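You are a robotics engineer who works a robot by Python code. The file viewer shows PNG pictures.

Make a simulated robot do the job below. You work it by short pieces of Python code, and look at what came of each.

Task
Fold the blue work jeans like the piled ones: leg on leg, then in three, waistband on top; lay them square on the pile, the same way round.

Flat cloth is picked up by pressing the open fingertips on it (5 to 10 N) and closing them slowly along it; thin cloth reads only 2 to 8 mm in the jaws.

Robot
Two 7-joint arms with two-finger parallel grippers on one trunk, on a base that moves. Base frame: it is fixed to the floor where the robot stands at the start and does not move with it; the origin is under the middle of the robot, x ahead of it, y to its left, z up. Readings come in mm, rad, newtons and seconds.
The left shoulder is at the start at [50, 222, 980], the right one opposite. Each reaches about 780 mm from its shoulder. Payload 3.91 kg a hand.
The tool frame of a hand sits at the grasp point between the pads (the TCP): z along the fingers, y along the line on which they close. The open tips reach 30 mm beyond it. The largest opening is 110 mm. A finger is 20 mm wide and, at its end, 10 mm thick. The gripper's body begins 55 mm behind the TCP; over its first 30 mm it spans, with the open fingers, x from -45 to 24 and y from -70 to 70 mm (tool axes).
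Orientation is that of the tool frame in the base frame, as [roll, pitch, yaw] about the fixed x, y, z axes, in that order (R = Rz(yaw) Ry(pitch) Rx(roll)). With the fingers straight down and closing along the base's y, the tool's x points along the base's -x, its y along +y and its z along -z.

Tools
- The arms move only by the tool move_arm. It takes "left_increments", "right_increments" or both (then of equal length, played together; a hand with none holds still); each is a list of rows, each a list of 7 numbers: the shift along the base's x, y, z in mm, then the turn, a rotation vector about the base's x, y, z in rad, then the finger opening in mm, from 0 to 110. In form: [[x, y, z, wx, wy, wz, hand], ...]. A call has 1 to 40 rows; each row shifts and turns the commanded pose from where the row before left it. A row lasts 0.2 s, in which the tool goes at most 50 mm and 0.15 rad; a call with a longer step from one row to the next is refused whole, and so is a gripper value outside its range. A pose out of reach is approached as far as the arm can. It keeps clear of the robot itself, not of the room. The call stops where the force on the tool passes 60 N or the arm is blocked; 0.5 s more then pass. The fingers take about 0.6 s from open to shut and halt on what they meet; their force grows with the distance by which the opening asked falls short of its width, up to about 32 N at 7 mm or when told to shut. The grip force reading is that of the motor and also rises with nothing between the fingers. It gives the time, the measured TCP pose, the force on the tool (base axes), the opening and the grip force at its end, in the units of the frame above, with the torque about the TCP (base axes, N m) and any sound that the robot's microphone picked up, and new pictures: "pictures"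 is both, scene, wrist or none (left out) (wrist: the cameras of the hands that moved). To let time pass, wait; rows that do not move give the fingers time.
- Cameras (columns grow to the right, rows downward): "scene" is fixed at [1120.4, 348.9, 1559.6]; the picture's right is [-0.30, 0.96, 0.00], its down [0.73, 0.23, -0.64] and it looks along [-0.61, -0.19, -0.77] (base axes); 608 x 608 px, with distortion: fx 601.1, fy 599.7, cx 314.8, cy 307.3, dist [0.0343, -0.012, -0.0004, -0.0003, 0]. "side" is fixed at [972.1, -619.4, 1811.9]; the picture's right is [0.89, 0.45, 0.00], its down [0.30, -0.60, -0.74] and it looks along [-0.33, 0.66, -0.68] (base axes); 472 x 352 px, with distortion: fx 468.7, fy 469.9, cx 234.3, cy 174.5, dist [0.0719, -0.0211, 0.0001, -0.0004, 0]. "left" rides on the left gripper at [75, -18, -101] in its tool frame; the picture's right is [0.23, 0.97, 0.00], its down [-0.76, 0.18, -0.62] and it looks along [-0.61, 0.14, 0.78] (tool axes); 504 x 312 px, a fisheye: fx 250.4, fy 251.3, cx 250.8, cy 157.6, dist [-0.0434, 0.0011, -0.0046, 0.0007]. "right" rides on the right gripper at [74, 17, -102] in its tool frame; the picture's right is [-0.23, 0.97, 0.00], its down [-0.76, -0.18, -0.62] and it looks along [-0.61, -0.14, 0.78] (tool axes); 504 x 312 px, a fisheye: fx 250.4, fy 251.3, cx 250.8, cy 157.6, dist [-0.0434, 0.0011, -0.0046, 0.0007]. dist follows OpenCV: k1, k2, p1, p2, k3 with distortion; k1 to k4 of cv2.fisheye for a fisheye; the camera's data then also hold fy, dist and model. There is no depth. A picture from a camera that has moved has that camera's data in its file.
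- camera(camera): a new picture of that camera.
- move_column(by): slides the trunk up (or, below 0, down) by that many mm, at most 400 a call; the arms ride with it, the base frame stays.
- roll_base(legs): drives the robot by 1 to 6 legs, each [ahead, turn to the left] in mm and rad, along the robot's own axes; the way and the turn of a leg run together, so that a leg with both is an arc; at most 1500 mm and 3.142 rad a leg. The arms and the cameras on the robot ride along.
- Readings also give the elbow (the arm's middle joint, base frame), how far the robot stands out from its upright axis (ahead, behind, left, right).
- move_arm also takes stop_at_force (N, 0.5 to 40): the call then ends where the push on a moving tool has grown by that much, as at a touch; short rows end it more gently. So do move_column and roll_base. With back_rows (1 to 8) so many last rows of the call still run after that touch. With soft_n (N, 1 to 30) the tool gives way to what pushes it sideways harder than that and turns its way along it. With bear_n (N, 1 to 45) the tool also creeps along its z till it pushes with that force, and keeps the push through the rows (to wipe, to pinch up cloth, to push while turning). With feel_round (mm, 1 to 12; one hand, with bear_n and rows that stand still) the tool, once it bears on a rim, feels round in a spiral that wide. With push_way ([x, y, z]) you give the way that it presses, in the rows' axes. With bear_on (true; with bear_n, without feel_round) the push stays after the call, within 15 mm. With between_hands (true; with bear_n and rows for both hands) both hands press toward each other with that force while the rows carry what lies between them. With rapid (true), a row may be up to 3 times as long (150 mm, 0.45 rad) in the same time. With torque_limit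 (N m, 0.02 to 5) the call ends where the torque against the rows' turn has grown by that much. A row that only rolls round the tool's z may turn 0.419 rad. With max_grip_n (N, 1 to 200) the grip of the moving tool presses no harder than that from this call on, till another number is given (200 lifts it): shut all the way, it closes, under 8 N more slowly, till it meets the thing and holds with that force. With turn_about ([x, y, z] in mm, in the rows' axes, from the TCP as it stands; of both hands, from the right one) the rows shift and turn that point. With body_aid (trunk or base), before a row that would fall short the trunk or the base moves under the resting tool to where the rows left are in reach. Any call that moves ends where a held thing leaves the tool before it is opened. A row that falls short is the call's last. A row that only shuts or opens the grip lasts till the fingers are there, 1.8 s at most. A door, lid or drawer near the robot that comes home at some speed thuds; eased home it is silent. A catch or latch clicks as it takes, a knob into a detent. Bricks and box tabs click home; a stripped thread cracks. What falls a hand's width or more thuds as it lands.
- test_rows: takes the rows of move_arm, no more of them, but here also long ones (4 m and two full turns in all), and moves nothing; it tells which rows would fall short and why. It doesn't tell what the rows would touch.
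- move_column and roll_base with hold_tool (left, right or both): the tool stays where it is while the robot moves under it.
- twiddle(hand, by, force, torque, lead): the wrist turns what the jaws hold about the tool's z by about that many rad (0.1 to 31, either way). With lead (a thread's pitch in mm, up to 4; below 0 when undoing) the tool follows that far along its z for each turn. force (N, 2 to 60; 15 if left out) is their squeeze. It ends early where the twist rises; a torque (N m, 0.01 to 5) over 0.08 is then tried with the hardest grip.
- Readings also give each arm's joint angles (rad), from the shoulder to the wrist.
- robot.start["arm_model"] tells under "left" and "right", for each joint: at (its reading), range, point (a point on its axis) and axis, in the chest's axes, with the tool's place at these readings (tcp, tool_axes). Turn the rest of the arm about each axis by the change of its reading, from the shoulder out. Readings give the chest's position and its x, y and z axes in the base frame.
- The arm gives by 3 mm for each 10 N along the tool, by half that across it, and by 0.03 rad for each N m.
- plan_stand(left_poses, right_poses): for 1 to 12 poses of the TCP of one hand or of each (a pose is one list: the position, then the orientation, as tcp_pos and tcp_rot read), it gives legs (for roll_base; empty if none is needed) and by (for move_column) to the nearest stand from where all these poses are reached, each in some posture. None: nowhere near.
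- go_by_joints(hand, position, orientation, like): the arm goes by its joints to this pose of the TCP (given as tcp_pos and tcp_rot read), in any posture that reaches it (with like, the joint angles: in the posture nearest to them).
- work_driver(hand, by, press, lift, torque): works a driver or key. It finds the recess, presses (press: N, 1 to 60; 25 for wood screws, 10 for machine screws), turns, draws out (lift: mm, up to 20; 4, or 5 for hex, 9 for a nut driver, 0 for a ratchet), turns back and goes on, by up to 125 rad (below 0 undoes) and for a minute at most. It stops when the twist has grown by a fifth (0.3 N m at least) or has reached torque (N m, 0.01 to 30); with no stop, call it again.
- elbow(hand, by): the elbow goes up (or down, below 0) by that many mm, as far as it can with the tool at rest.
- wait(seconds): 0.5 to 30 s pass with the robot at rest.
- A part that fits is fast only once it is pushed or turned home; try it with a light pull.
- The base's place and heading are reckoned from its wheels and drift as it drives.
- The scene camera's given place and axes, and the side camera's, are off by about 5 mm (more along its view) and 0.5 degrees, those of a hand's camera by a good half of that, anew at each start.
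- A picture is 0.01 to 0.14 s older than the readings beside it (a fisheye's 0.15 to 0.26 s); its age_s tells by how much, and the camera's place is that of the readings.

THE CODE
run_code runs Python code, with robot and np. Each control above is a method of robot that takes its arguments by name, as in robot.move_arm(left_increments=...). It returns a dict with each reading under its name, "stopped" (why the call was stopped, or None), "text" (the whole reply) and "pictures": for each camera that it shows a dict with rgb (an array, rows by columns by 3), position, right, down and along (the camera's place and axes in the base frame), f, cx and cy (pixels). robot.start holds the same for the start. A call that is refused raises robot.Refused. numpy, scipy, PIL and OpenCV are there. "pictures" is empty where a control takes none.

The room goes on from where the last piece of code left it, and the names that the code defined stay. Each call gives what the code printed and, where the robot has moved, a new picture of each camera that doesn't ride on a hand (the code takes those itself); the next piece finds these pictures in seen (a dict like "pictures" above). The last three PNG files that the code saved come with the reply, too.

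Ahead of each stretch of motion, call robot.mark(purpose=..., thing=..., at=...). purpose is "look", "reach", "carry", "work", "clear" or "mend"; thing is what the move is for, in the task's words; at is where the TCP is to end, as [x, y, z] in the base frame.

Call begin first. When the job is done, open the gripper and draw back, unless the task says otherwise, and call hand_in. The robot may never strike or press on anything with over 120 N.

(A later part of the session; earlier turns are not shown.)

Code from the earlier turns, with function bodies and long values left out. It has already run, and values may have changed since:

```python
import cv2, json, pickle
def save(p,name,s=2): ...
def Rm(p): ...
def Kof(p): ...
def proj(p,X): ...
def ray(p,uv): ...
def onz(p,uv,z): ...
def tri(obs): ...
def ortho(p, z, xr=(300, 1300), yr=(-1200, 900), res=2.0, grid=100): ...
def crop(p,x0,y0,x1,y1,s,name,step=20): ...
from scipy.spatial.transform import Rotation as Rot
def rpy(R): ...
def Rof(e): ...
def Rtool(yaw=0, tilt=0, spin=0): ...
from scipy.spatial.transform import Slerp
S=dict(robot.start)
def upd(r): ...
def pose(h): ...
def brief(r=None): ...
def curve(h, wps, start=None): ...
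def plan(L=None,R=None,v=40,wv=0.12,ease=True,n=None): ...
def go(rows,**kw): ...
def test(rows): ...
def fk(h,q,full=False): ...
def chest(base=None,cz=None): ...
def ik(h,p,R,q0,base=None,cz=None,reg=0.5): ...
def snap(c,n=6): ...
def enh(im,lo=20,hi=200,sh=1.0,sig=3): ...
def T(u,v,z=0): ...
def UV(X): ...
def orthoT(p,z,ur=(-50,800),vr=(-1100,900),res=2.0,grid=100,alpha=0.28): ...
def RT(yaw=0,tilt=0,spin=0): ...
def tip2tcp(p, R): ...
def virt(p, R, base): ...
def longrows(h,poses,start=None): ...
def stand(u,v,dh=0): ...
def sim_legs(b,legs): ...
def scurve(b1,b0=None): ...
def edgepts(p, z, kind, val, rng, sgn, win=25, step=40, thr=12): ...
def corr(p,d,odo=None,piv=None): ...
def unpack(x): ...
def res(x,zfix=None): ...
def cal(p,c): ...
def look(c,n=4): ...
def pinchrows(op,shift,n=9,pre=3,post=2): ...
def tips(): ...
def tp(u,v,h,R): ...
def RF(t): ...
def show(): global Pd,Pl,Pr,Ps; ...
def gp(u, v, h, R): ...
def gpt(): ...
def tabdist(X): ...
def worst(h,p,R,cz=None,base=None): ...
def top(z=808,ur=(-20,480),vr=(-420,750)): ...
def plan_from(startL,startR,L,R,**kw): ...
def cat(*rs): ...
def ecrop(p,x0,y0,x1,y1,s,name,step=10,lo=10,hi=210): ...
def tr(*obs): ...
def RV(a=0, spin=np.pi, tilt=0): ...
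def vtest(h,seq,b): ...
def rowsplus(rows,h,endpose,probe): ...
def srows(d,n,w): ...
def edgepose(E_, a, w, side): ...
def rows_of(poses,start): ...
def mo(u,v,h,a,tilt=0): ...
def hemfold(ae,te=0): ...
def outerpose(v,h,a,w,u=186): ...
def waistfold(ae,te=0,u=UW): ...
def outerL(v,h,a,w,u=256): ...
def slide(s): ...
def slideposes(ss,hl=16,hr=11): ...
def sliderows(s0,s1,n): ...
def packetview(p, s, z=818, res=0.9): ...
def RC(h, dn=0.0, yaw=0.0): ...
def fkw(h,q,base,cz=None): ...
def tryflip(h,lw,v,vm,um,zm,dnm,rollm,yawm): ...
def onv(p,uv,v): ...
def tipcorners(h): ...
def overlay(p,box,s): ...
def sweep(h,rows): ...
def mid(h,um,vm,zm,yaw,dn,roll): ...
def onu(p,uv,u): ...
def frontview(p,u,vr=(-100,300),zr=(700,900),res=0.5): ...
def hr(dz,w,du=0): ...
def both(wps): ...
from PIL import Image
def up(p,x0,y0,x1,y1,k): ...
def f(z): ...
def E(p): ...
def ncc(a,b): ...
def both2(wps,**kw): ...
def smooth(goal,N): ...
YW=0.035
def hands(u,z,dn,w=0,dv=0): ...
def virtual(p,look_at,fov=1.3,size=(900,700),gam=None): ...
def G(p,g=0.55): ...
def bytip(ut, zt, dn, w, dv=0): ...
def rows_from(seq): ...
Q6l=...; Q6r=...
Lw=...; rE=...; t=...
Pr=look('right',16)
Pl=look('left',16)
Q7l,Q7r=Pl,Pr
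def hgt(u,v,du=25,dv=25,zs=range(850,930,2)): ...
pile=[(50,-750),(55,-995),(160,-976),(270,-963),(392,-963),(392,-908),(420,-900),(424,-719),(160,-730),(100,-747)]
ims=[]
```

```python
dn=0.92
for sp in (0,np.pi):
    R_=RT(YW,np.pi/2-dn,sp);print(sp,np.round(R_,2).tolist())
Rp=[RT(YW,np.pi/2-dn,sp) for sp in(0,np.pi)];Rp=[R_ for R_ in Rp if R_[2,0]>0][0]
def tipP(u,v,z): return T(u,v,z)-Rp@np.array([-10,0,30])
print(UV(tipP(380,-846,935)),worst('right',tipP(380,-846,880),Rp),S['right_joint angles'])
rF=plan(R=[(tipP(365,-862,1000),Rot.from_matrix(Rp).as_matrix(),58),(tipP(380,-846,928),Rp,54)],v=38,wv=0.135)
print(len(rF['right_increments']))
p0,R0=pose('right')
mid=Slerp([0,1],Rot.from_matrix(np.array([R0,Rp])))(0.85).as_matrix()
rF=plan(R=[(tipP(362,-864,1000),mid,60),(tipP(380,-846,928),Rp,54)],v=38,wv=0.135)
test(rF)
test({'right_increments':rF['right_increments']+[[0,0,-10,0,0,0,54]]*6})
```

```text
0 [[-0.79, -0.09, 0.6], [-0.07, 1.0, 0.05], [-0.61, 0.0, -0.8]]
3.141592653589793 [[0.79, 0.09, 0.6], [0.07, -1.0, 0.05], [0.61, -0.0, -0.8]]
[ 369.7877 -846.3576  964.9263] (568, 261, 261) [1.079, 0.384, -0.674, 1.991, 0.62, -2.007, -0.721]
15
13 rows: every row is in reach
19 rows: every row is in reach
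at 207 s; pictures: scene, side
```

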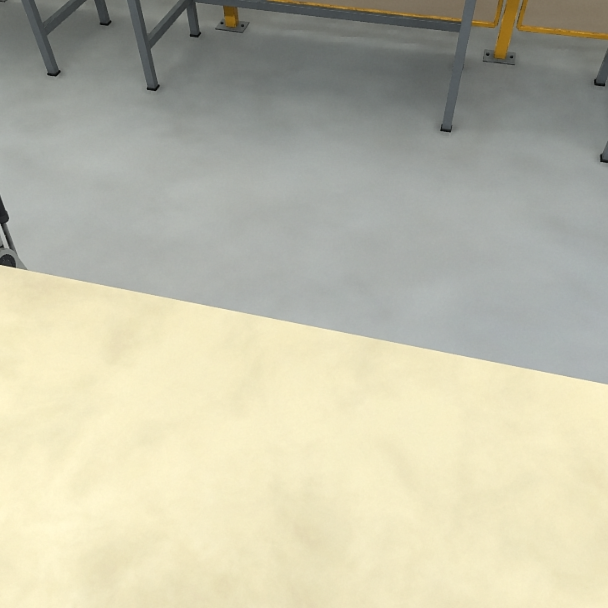

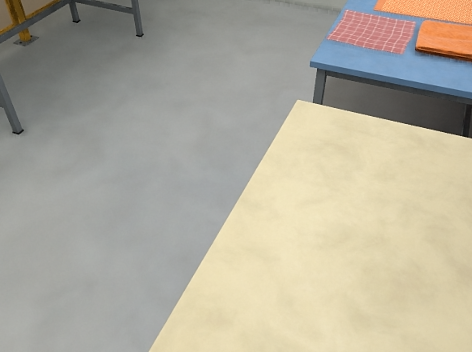

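```python
robot.mark(purpose='work',thing='pat the waistband of the folded jeans flat',at=[float(x) for x in tipP(380,-846,875)])
r=go(rF)
F0=np.array(S['right_contact_force'])
r=go({'right_increments':[[0,0,-5,0,0,0,54]]*12},stop_at_force=8)
p,R=pose('right');print('tip',UV(p+R@np.array([-10,0,30])),F0,S['right_contact_force'])
Pr=look('right',4);Pl=look('left',4)
save(np.hstack([Pl['rgb'],Pr['rgb']]),'w.png',1.8)
```

```text
t 210.4 stopped None base [309.7, -867.6, 0.066] chest [310.7, -866.9, 1231.6]
  left [794.8, -717.0, 1164.8] [2.463, 0.0, 1.665] F [-0.7, 0.9, 0.7] w 108.7 g 0.1 elb [598.0, -514.0, 1135.0]
  right [970.2, -825.8, 958.0] [3.135, -0.653, 0.092] F [1.3, -1.1, 0.5] w 55.1 g 0.0 elb [654.0, -1041.0, 1139.0]
t 213.5 stopped stopped in row 12 (right hand): the force on the tool changed by as much as was asked; the commanded pose now lies on the row's line, as far along as the tool got base [309.7, -867.5, 0.066] chest [310.1, -866.9, 1231.5]
  left [794.3, -716.9, 1164.8] [2.463, 0.0, 1.667] F [-0.2, 0.3, 1.1] w 108.7 g 0.0 elb [598.0, -514.0, 1135.0]
  right [971.2, -824.9, 907.1] [3.135, -0.658, 0.091] F [-0.2, -3.3, 4.4] w 54.0 g 0.0 elb [643.0, -1019.0, 1120.0]
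tip [ 381.6049 -845.4238  877.2487] [ 1.3 -1.1  0.5] [-0.2, -3.3, 4.4]
at 214 s; pictures: scene, side, w.png
```

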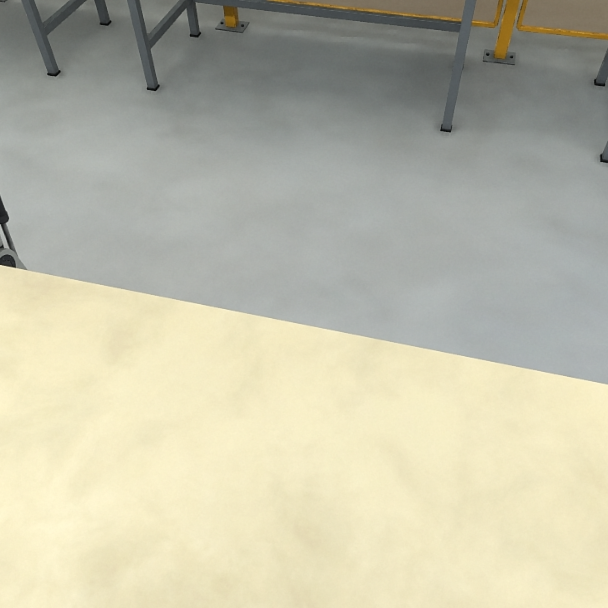

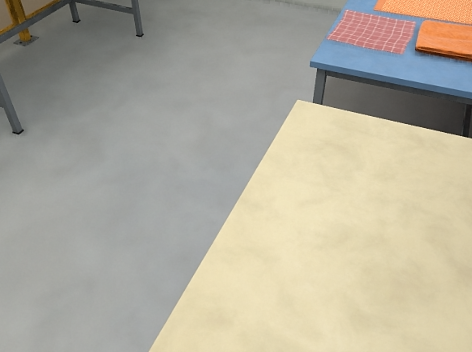

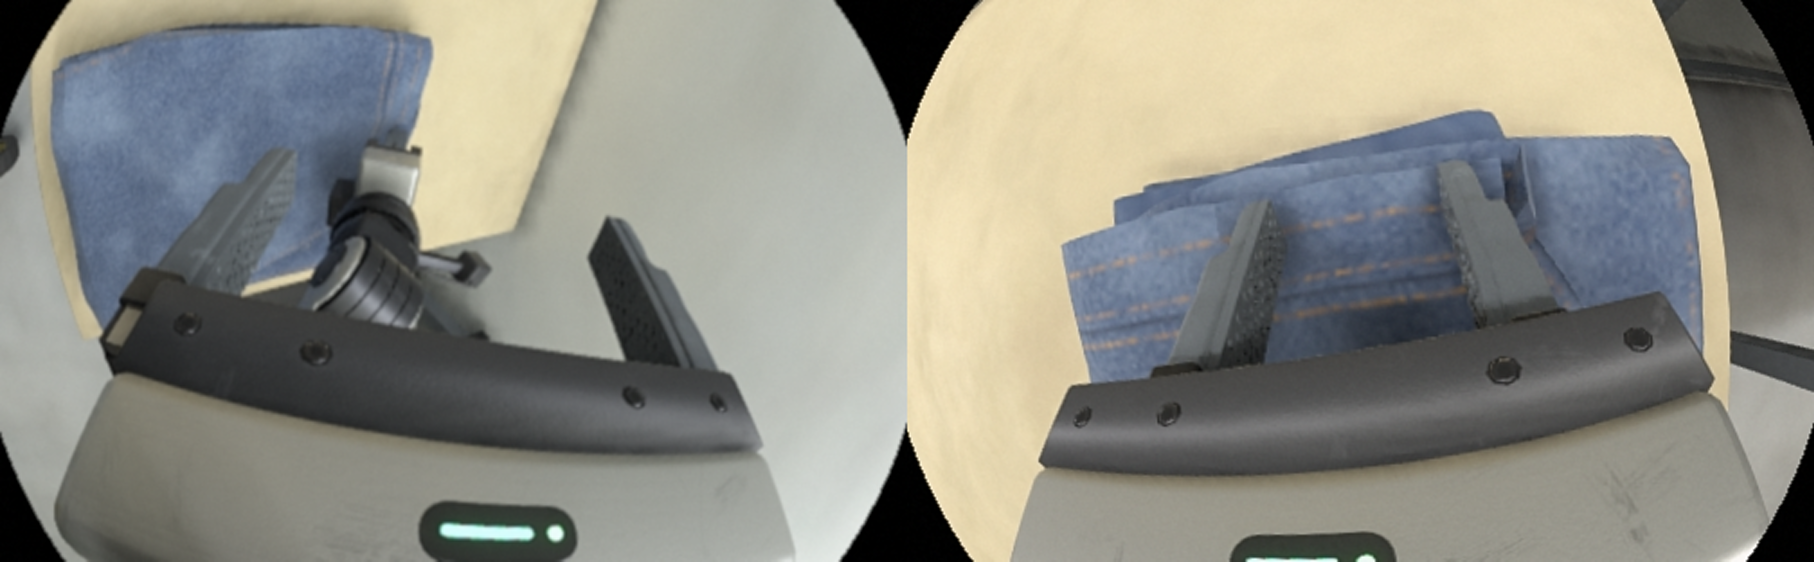

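```python
p,R=pose('right')
Rend=RT(YW,np.pi/2-1.05,np.pi)
rG=plan(R=[(p+[0,0,45],R,54),(T(310,-885,1050),R,90),(T(235,-935,1130),R,110)],v=36)
t=test(rG)
if 'every row' in t['text']:
    robot.mark(purpose='clear',thing='folded blue work jeans on the pile',at=[float(x) for x in T(235,-935,1130)])
    r=go(rG)
    Pr=look('right',12);Pl=look('left',12);Q8l,Q8r=Pl,Pr
    save(np.hstack([Pl['rgb'],Pr['rgb']]),'w.png',1.8)
    Image.fromarray(np.hstack([orthoT(p_,885,(0,450),(-1080,-630),0.5,50,0.15) for p_ in (Q7l,Pl)])).save('b.png')
```

```text
9 rows: every row is in reach
t 215.8 stopped None base [309.7, -867.5, 0.066] chest [310.8, -866.8, 1231.6]
  left [794.9, -716.8, 1164.7] [2.463, 0.0, 1.665] F [-0.4, 1.1, 0.5] w 108.7 g 0.1 elb [598.0, -514.0, 1135.0]
  right [839.0, -921.4, 1127.5] [3.133, -0.656, 0.089] F [0.3, -1.8, -1.0] w 110.0 g 0.1 elb [649.0, -1192.0, 1183.0]
at 216 s; pictures: scene, side, w.png, b.png
```

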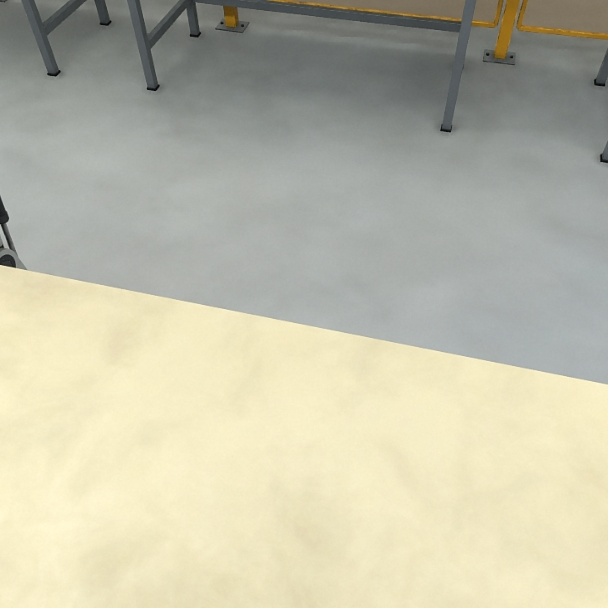

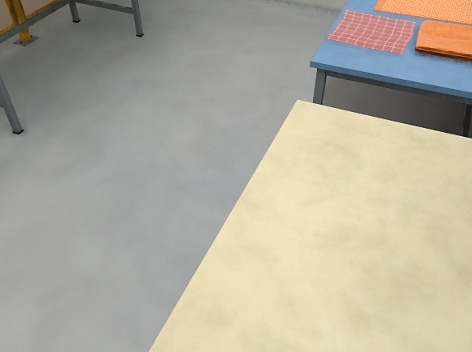

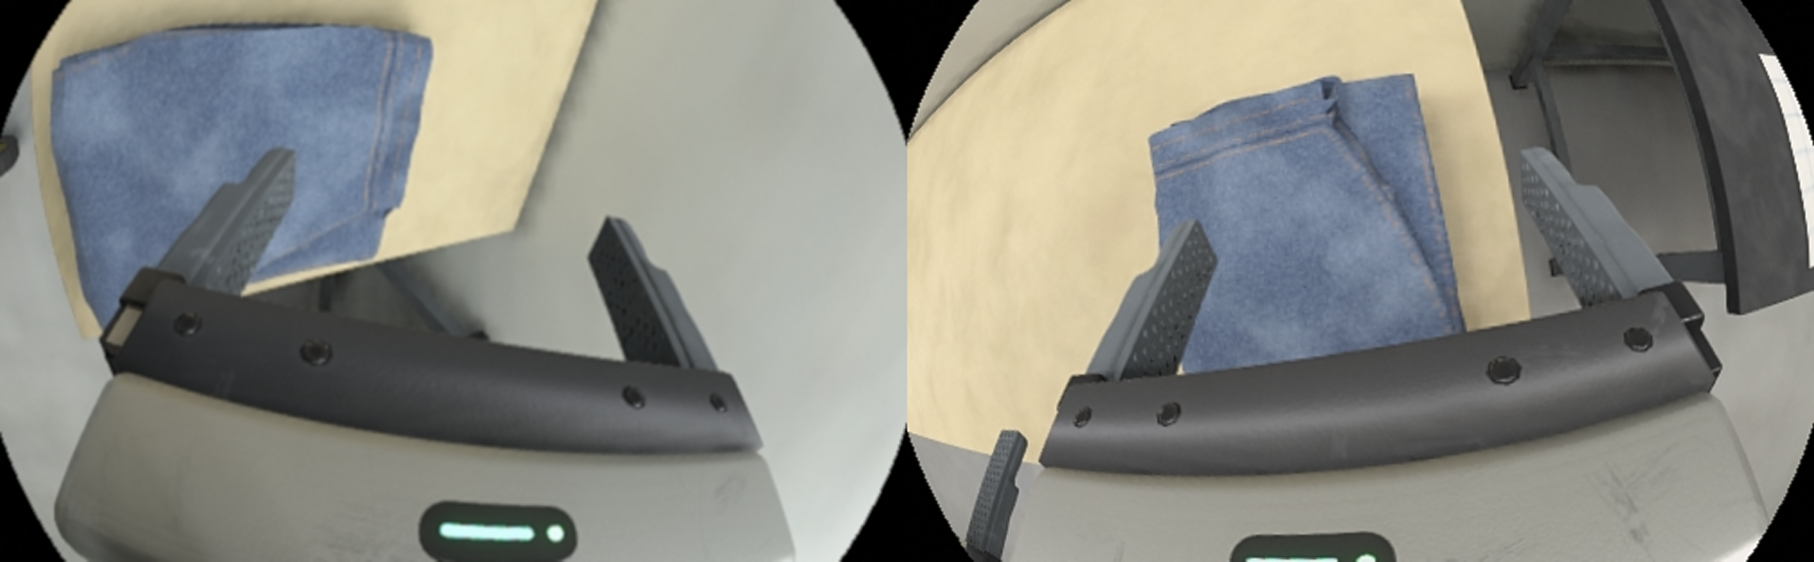

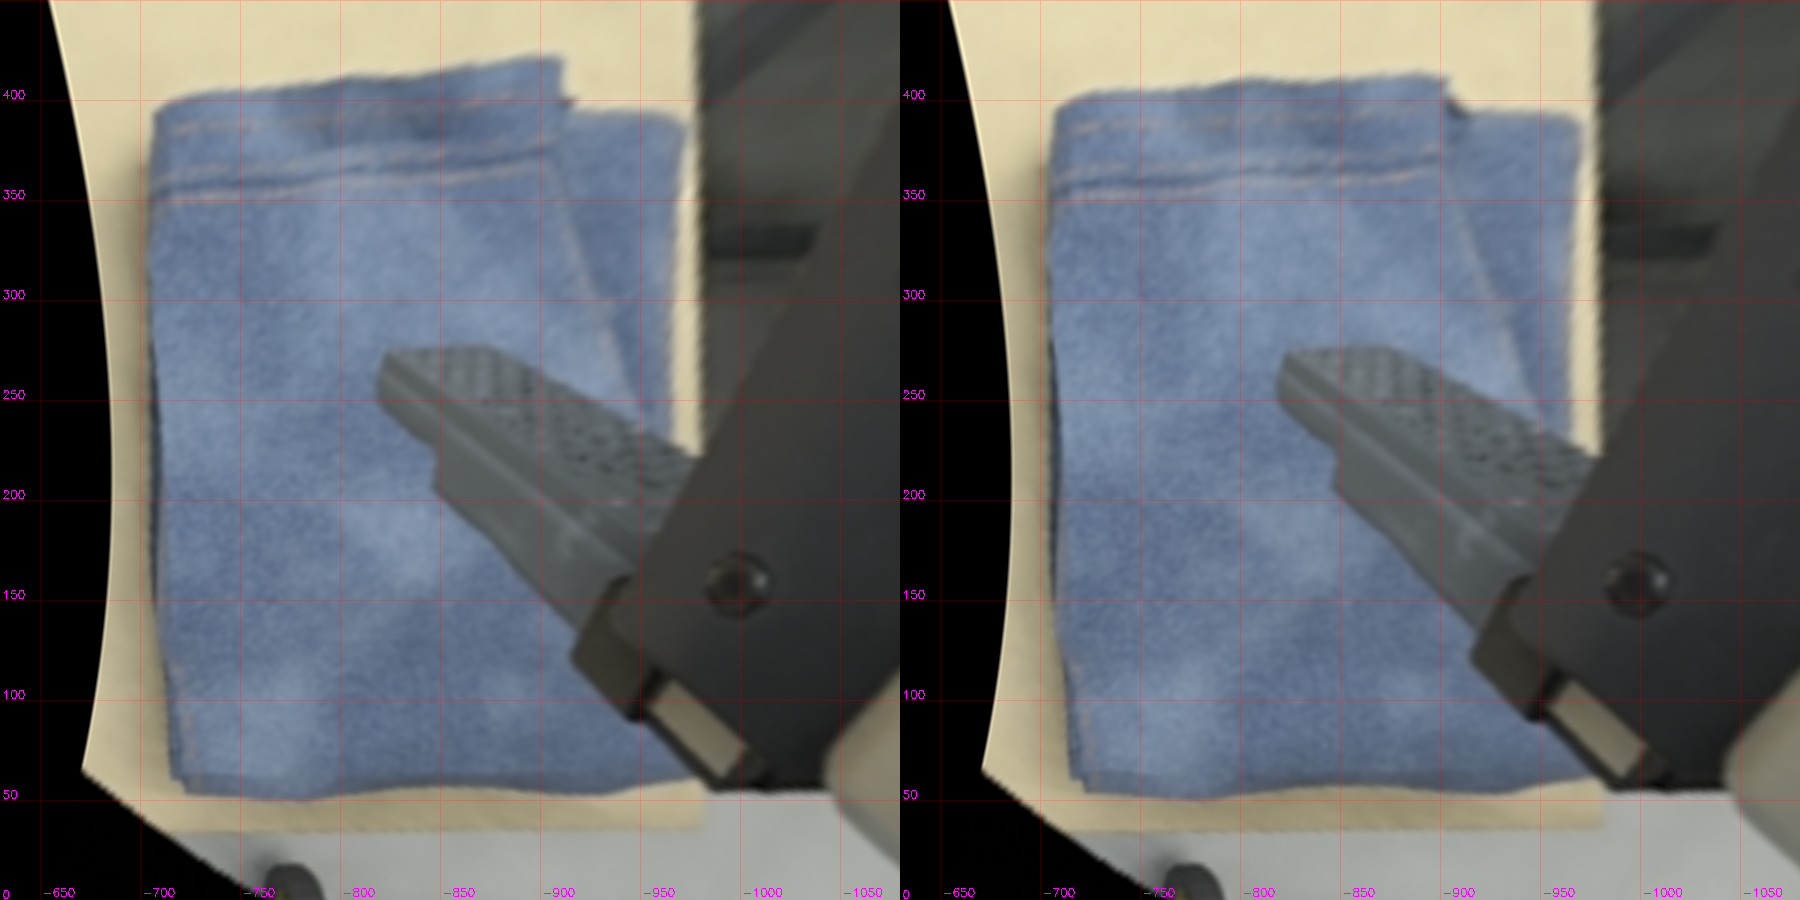

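```python
A=look('left',10);Pr=look('right',10);Pl=look('left',10)
print('change',np.abs(Q8l['rgb'].astype(float)-Pl['rgb']).mean())
for u in (378,320): print(u,[(v,hgt(u,v,22,35)) for v in(-790,-830,-870,-910,-945)])
ecrop(Pr,120,25,320,200,5,'a.png',10)
print([np.round(UV(pose(h)[0])) for h in('left','right')],S['left_width'],S['right_width'])
```

```text
change 0.505948141364808
378 [(-790, (896, 0.85)), (-830, (894, 0.83)), (-870, (918, 0.64)), (-910, (888, 0.64)), (-945, (880, 0.76))]
320 [(-790, (884, 0.9)), (-830, (890, 0.87)), (-870, (890, 0.91)), (-910, (886, 0.89)), (-945, (884, 0.69))]
[array([ 201., -728., 1165.]), array([ 234., -935., 1128.])] 108.7 110.0
at 216 s; pictures: a.png
```

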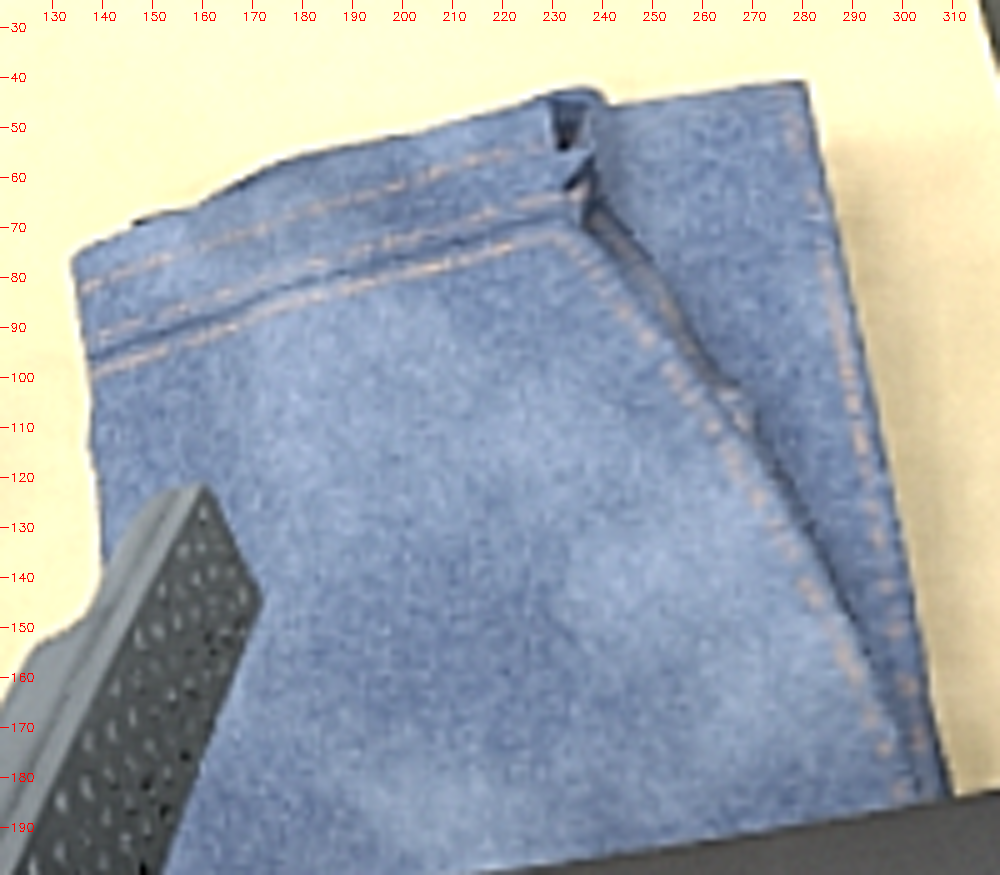

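Request:
hand_in()

```text
Handed in.
```

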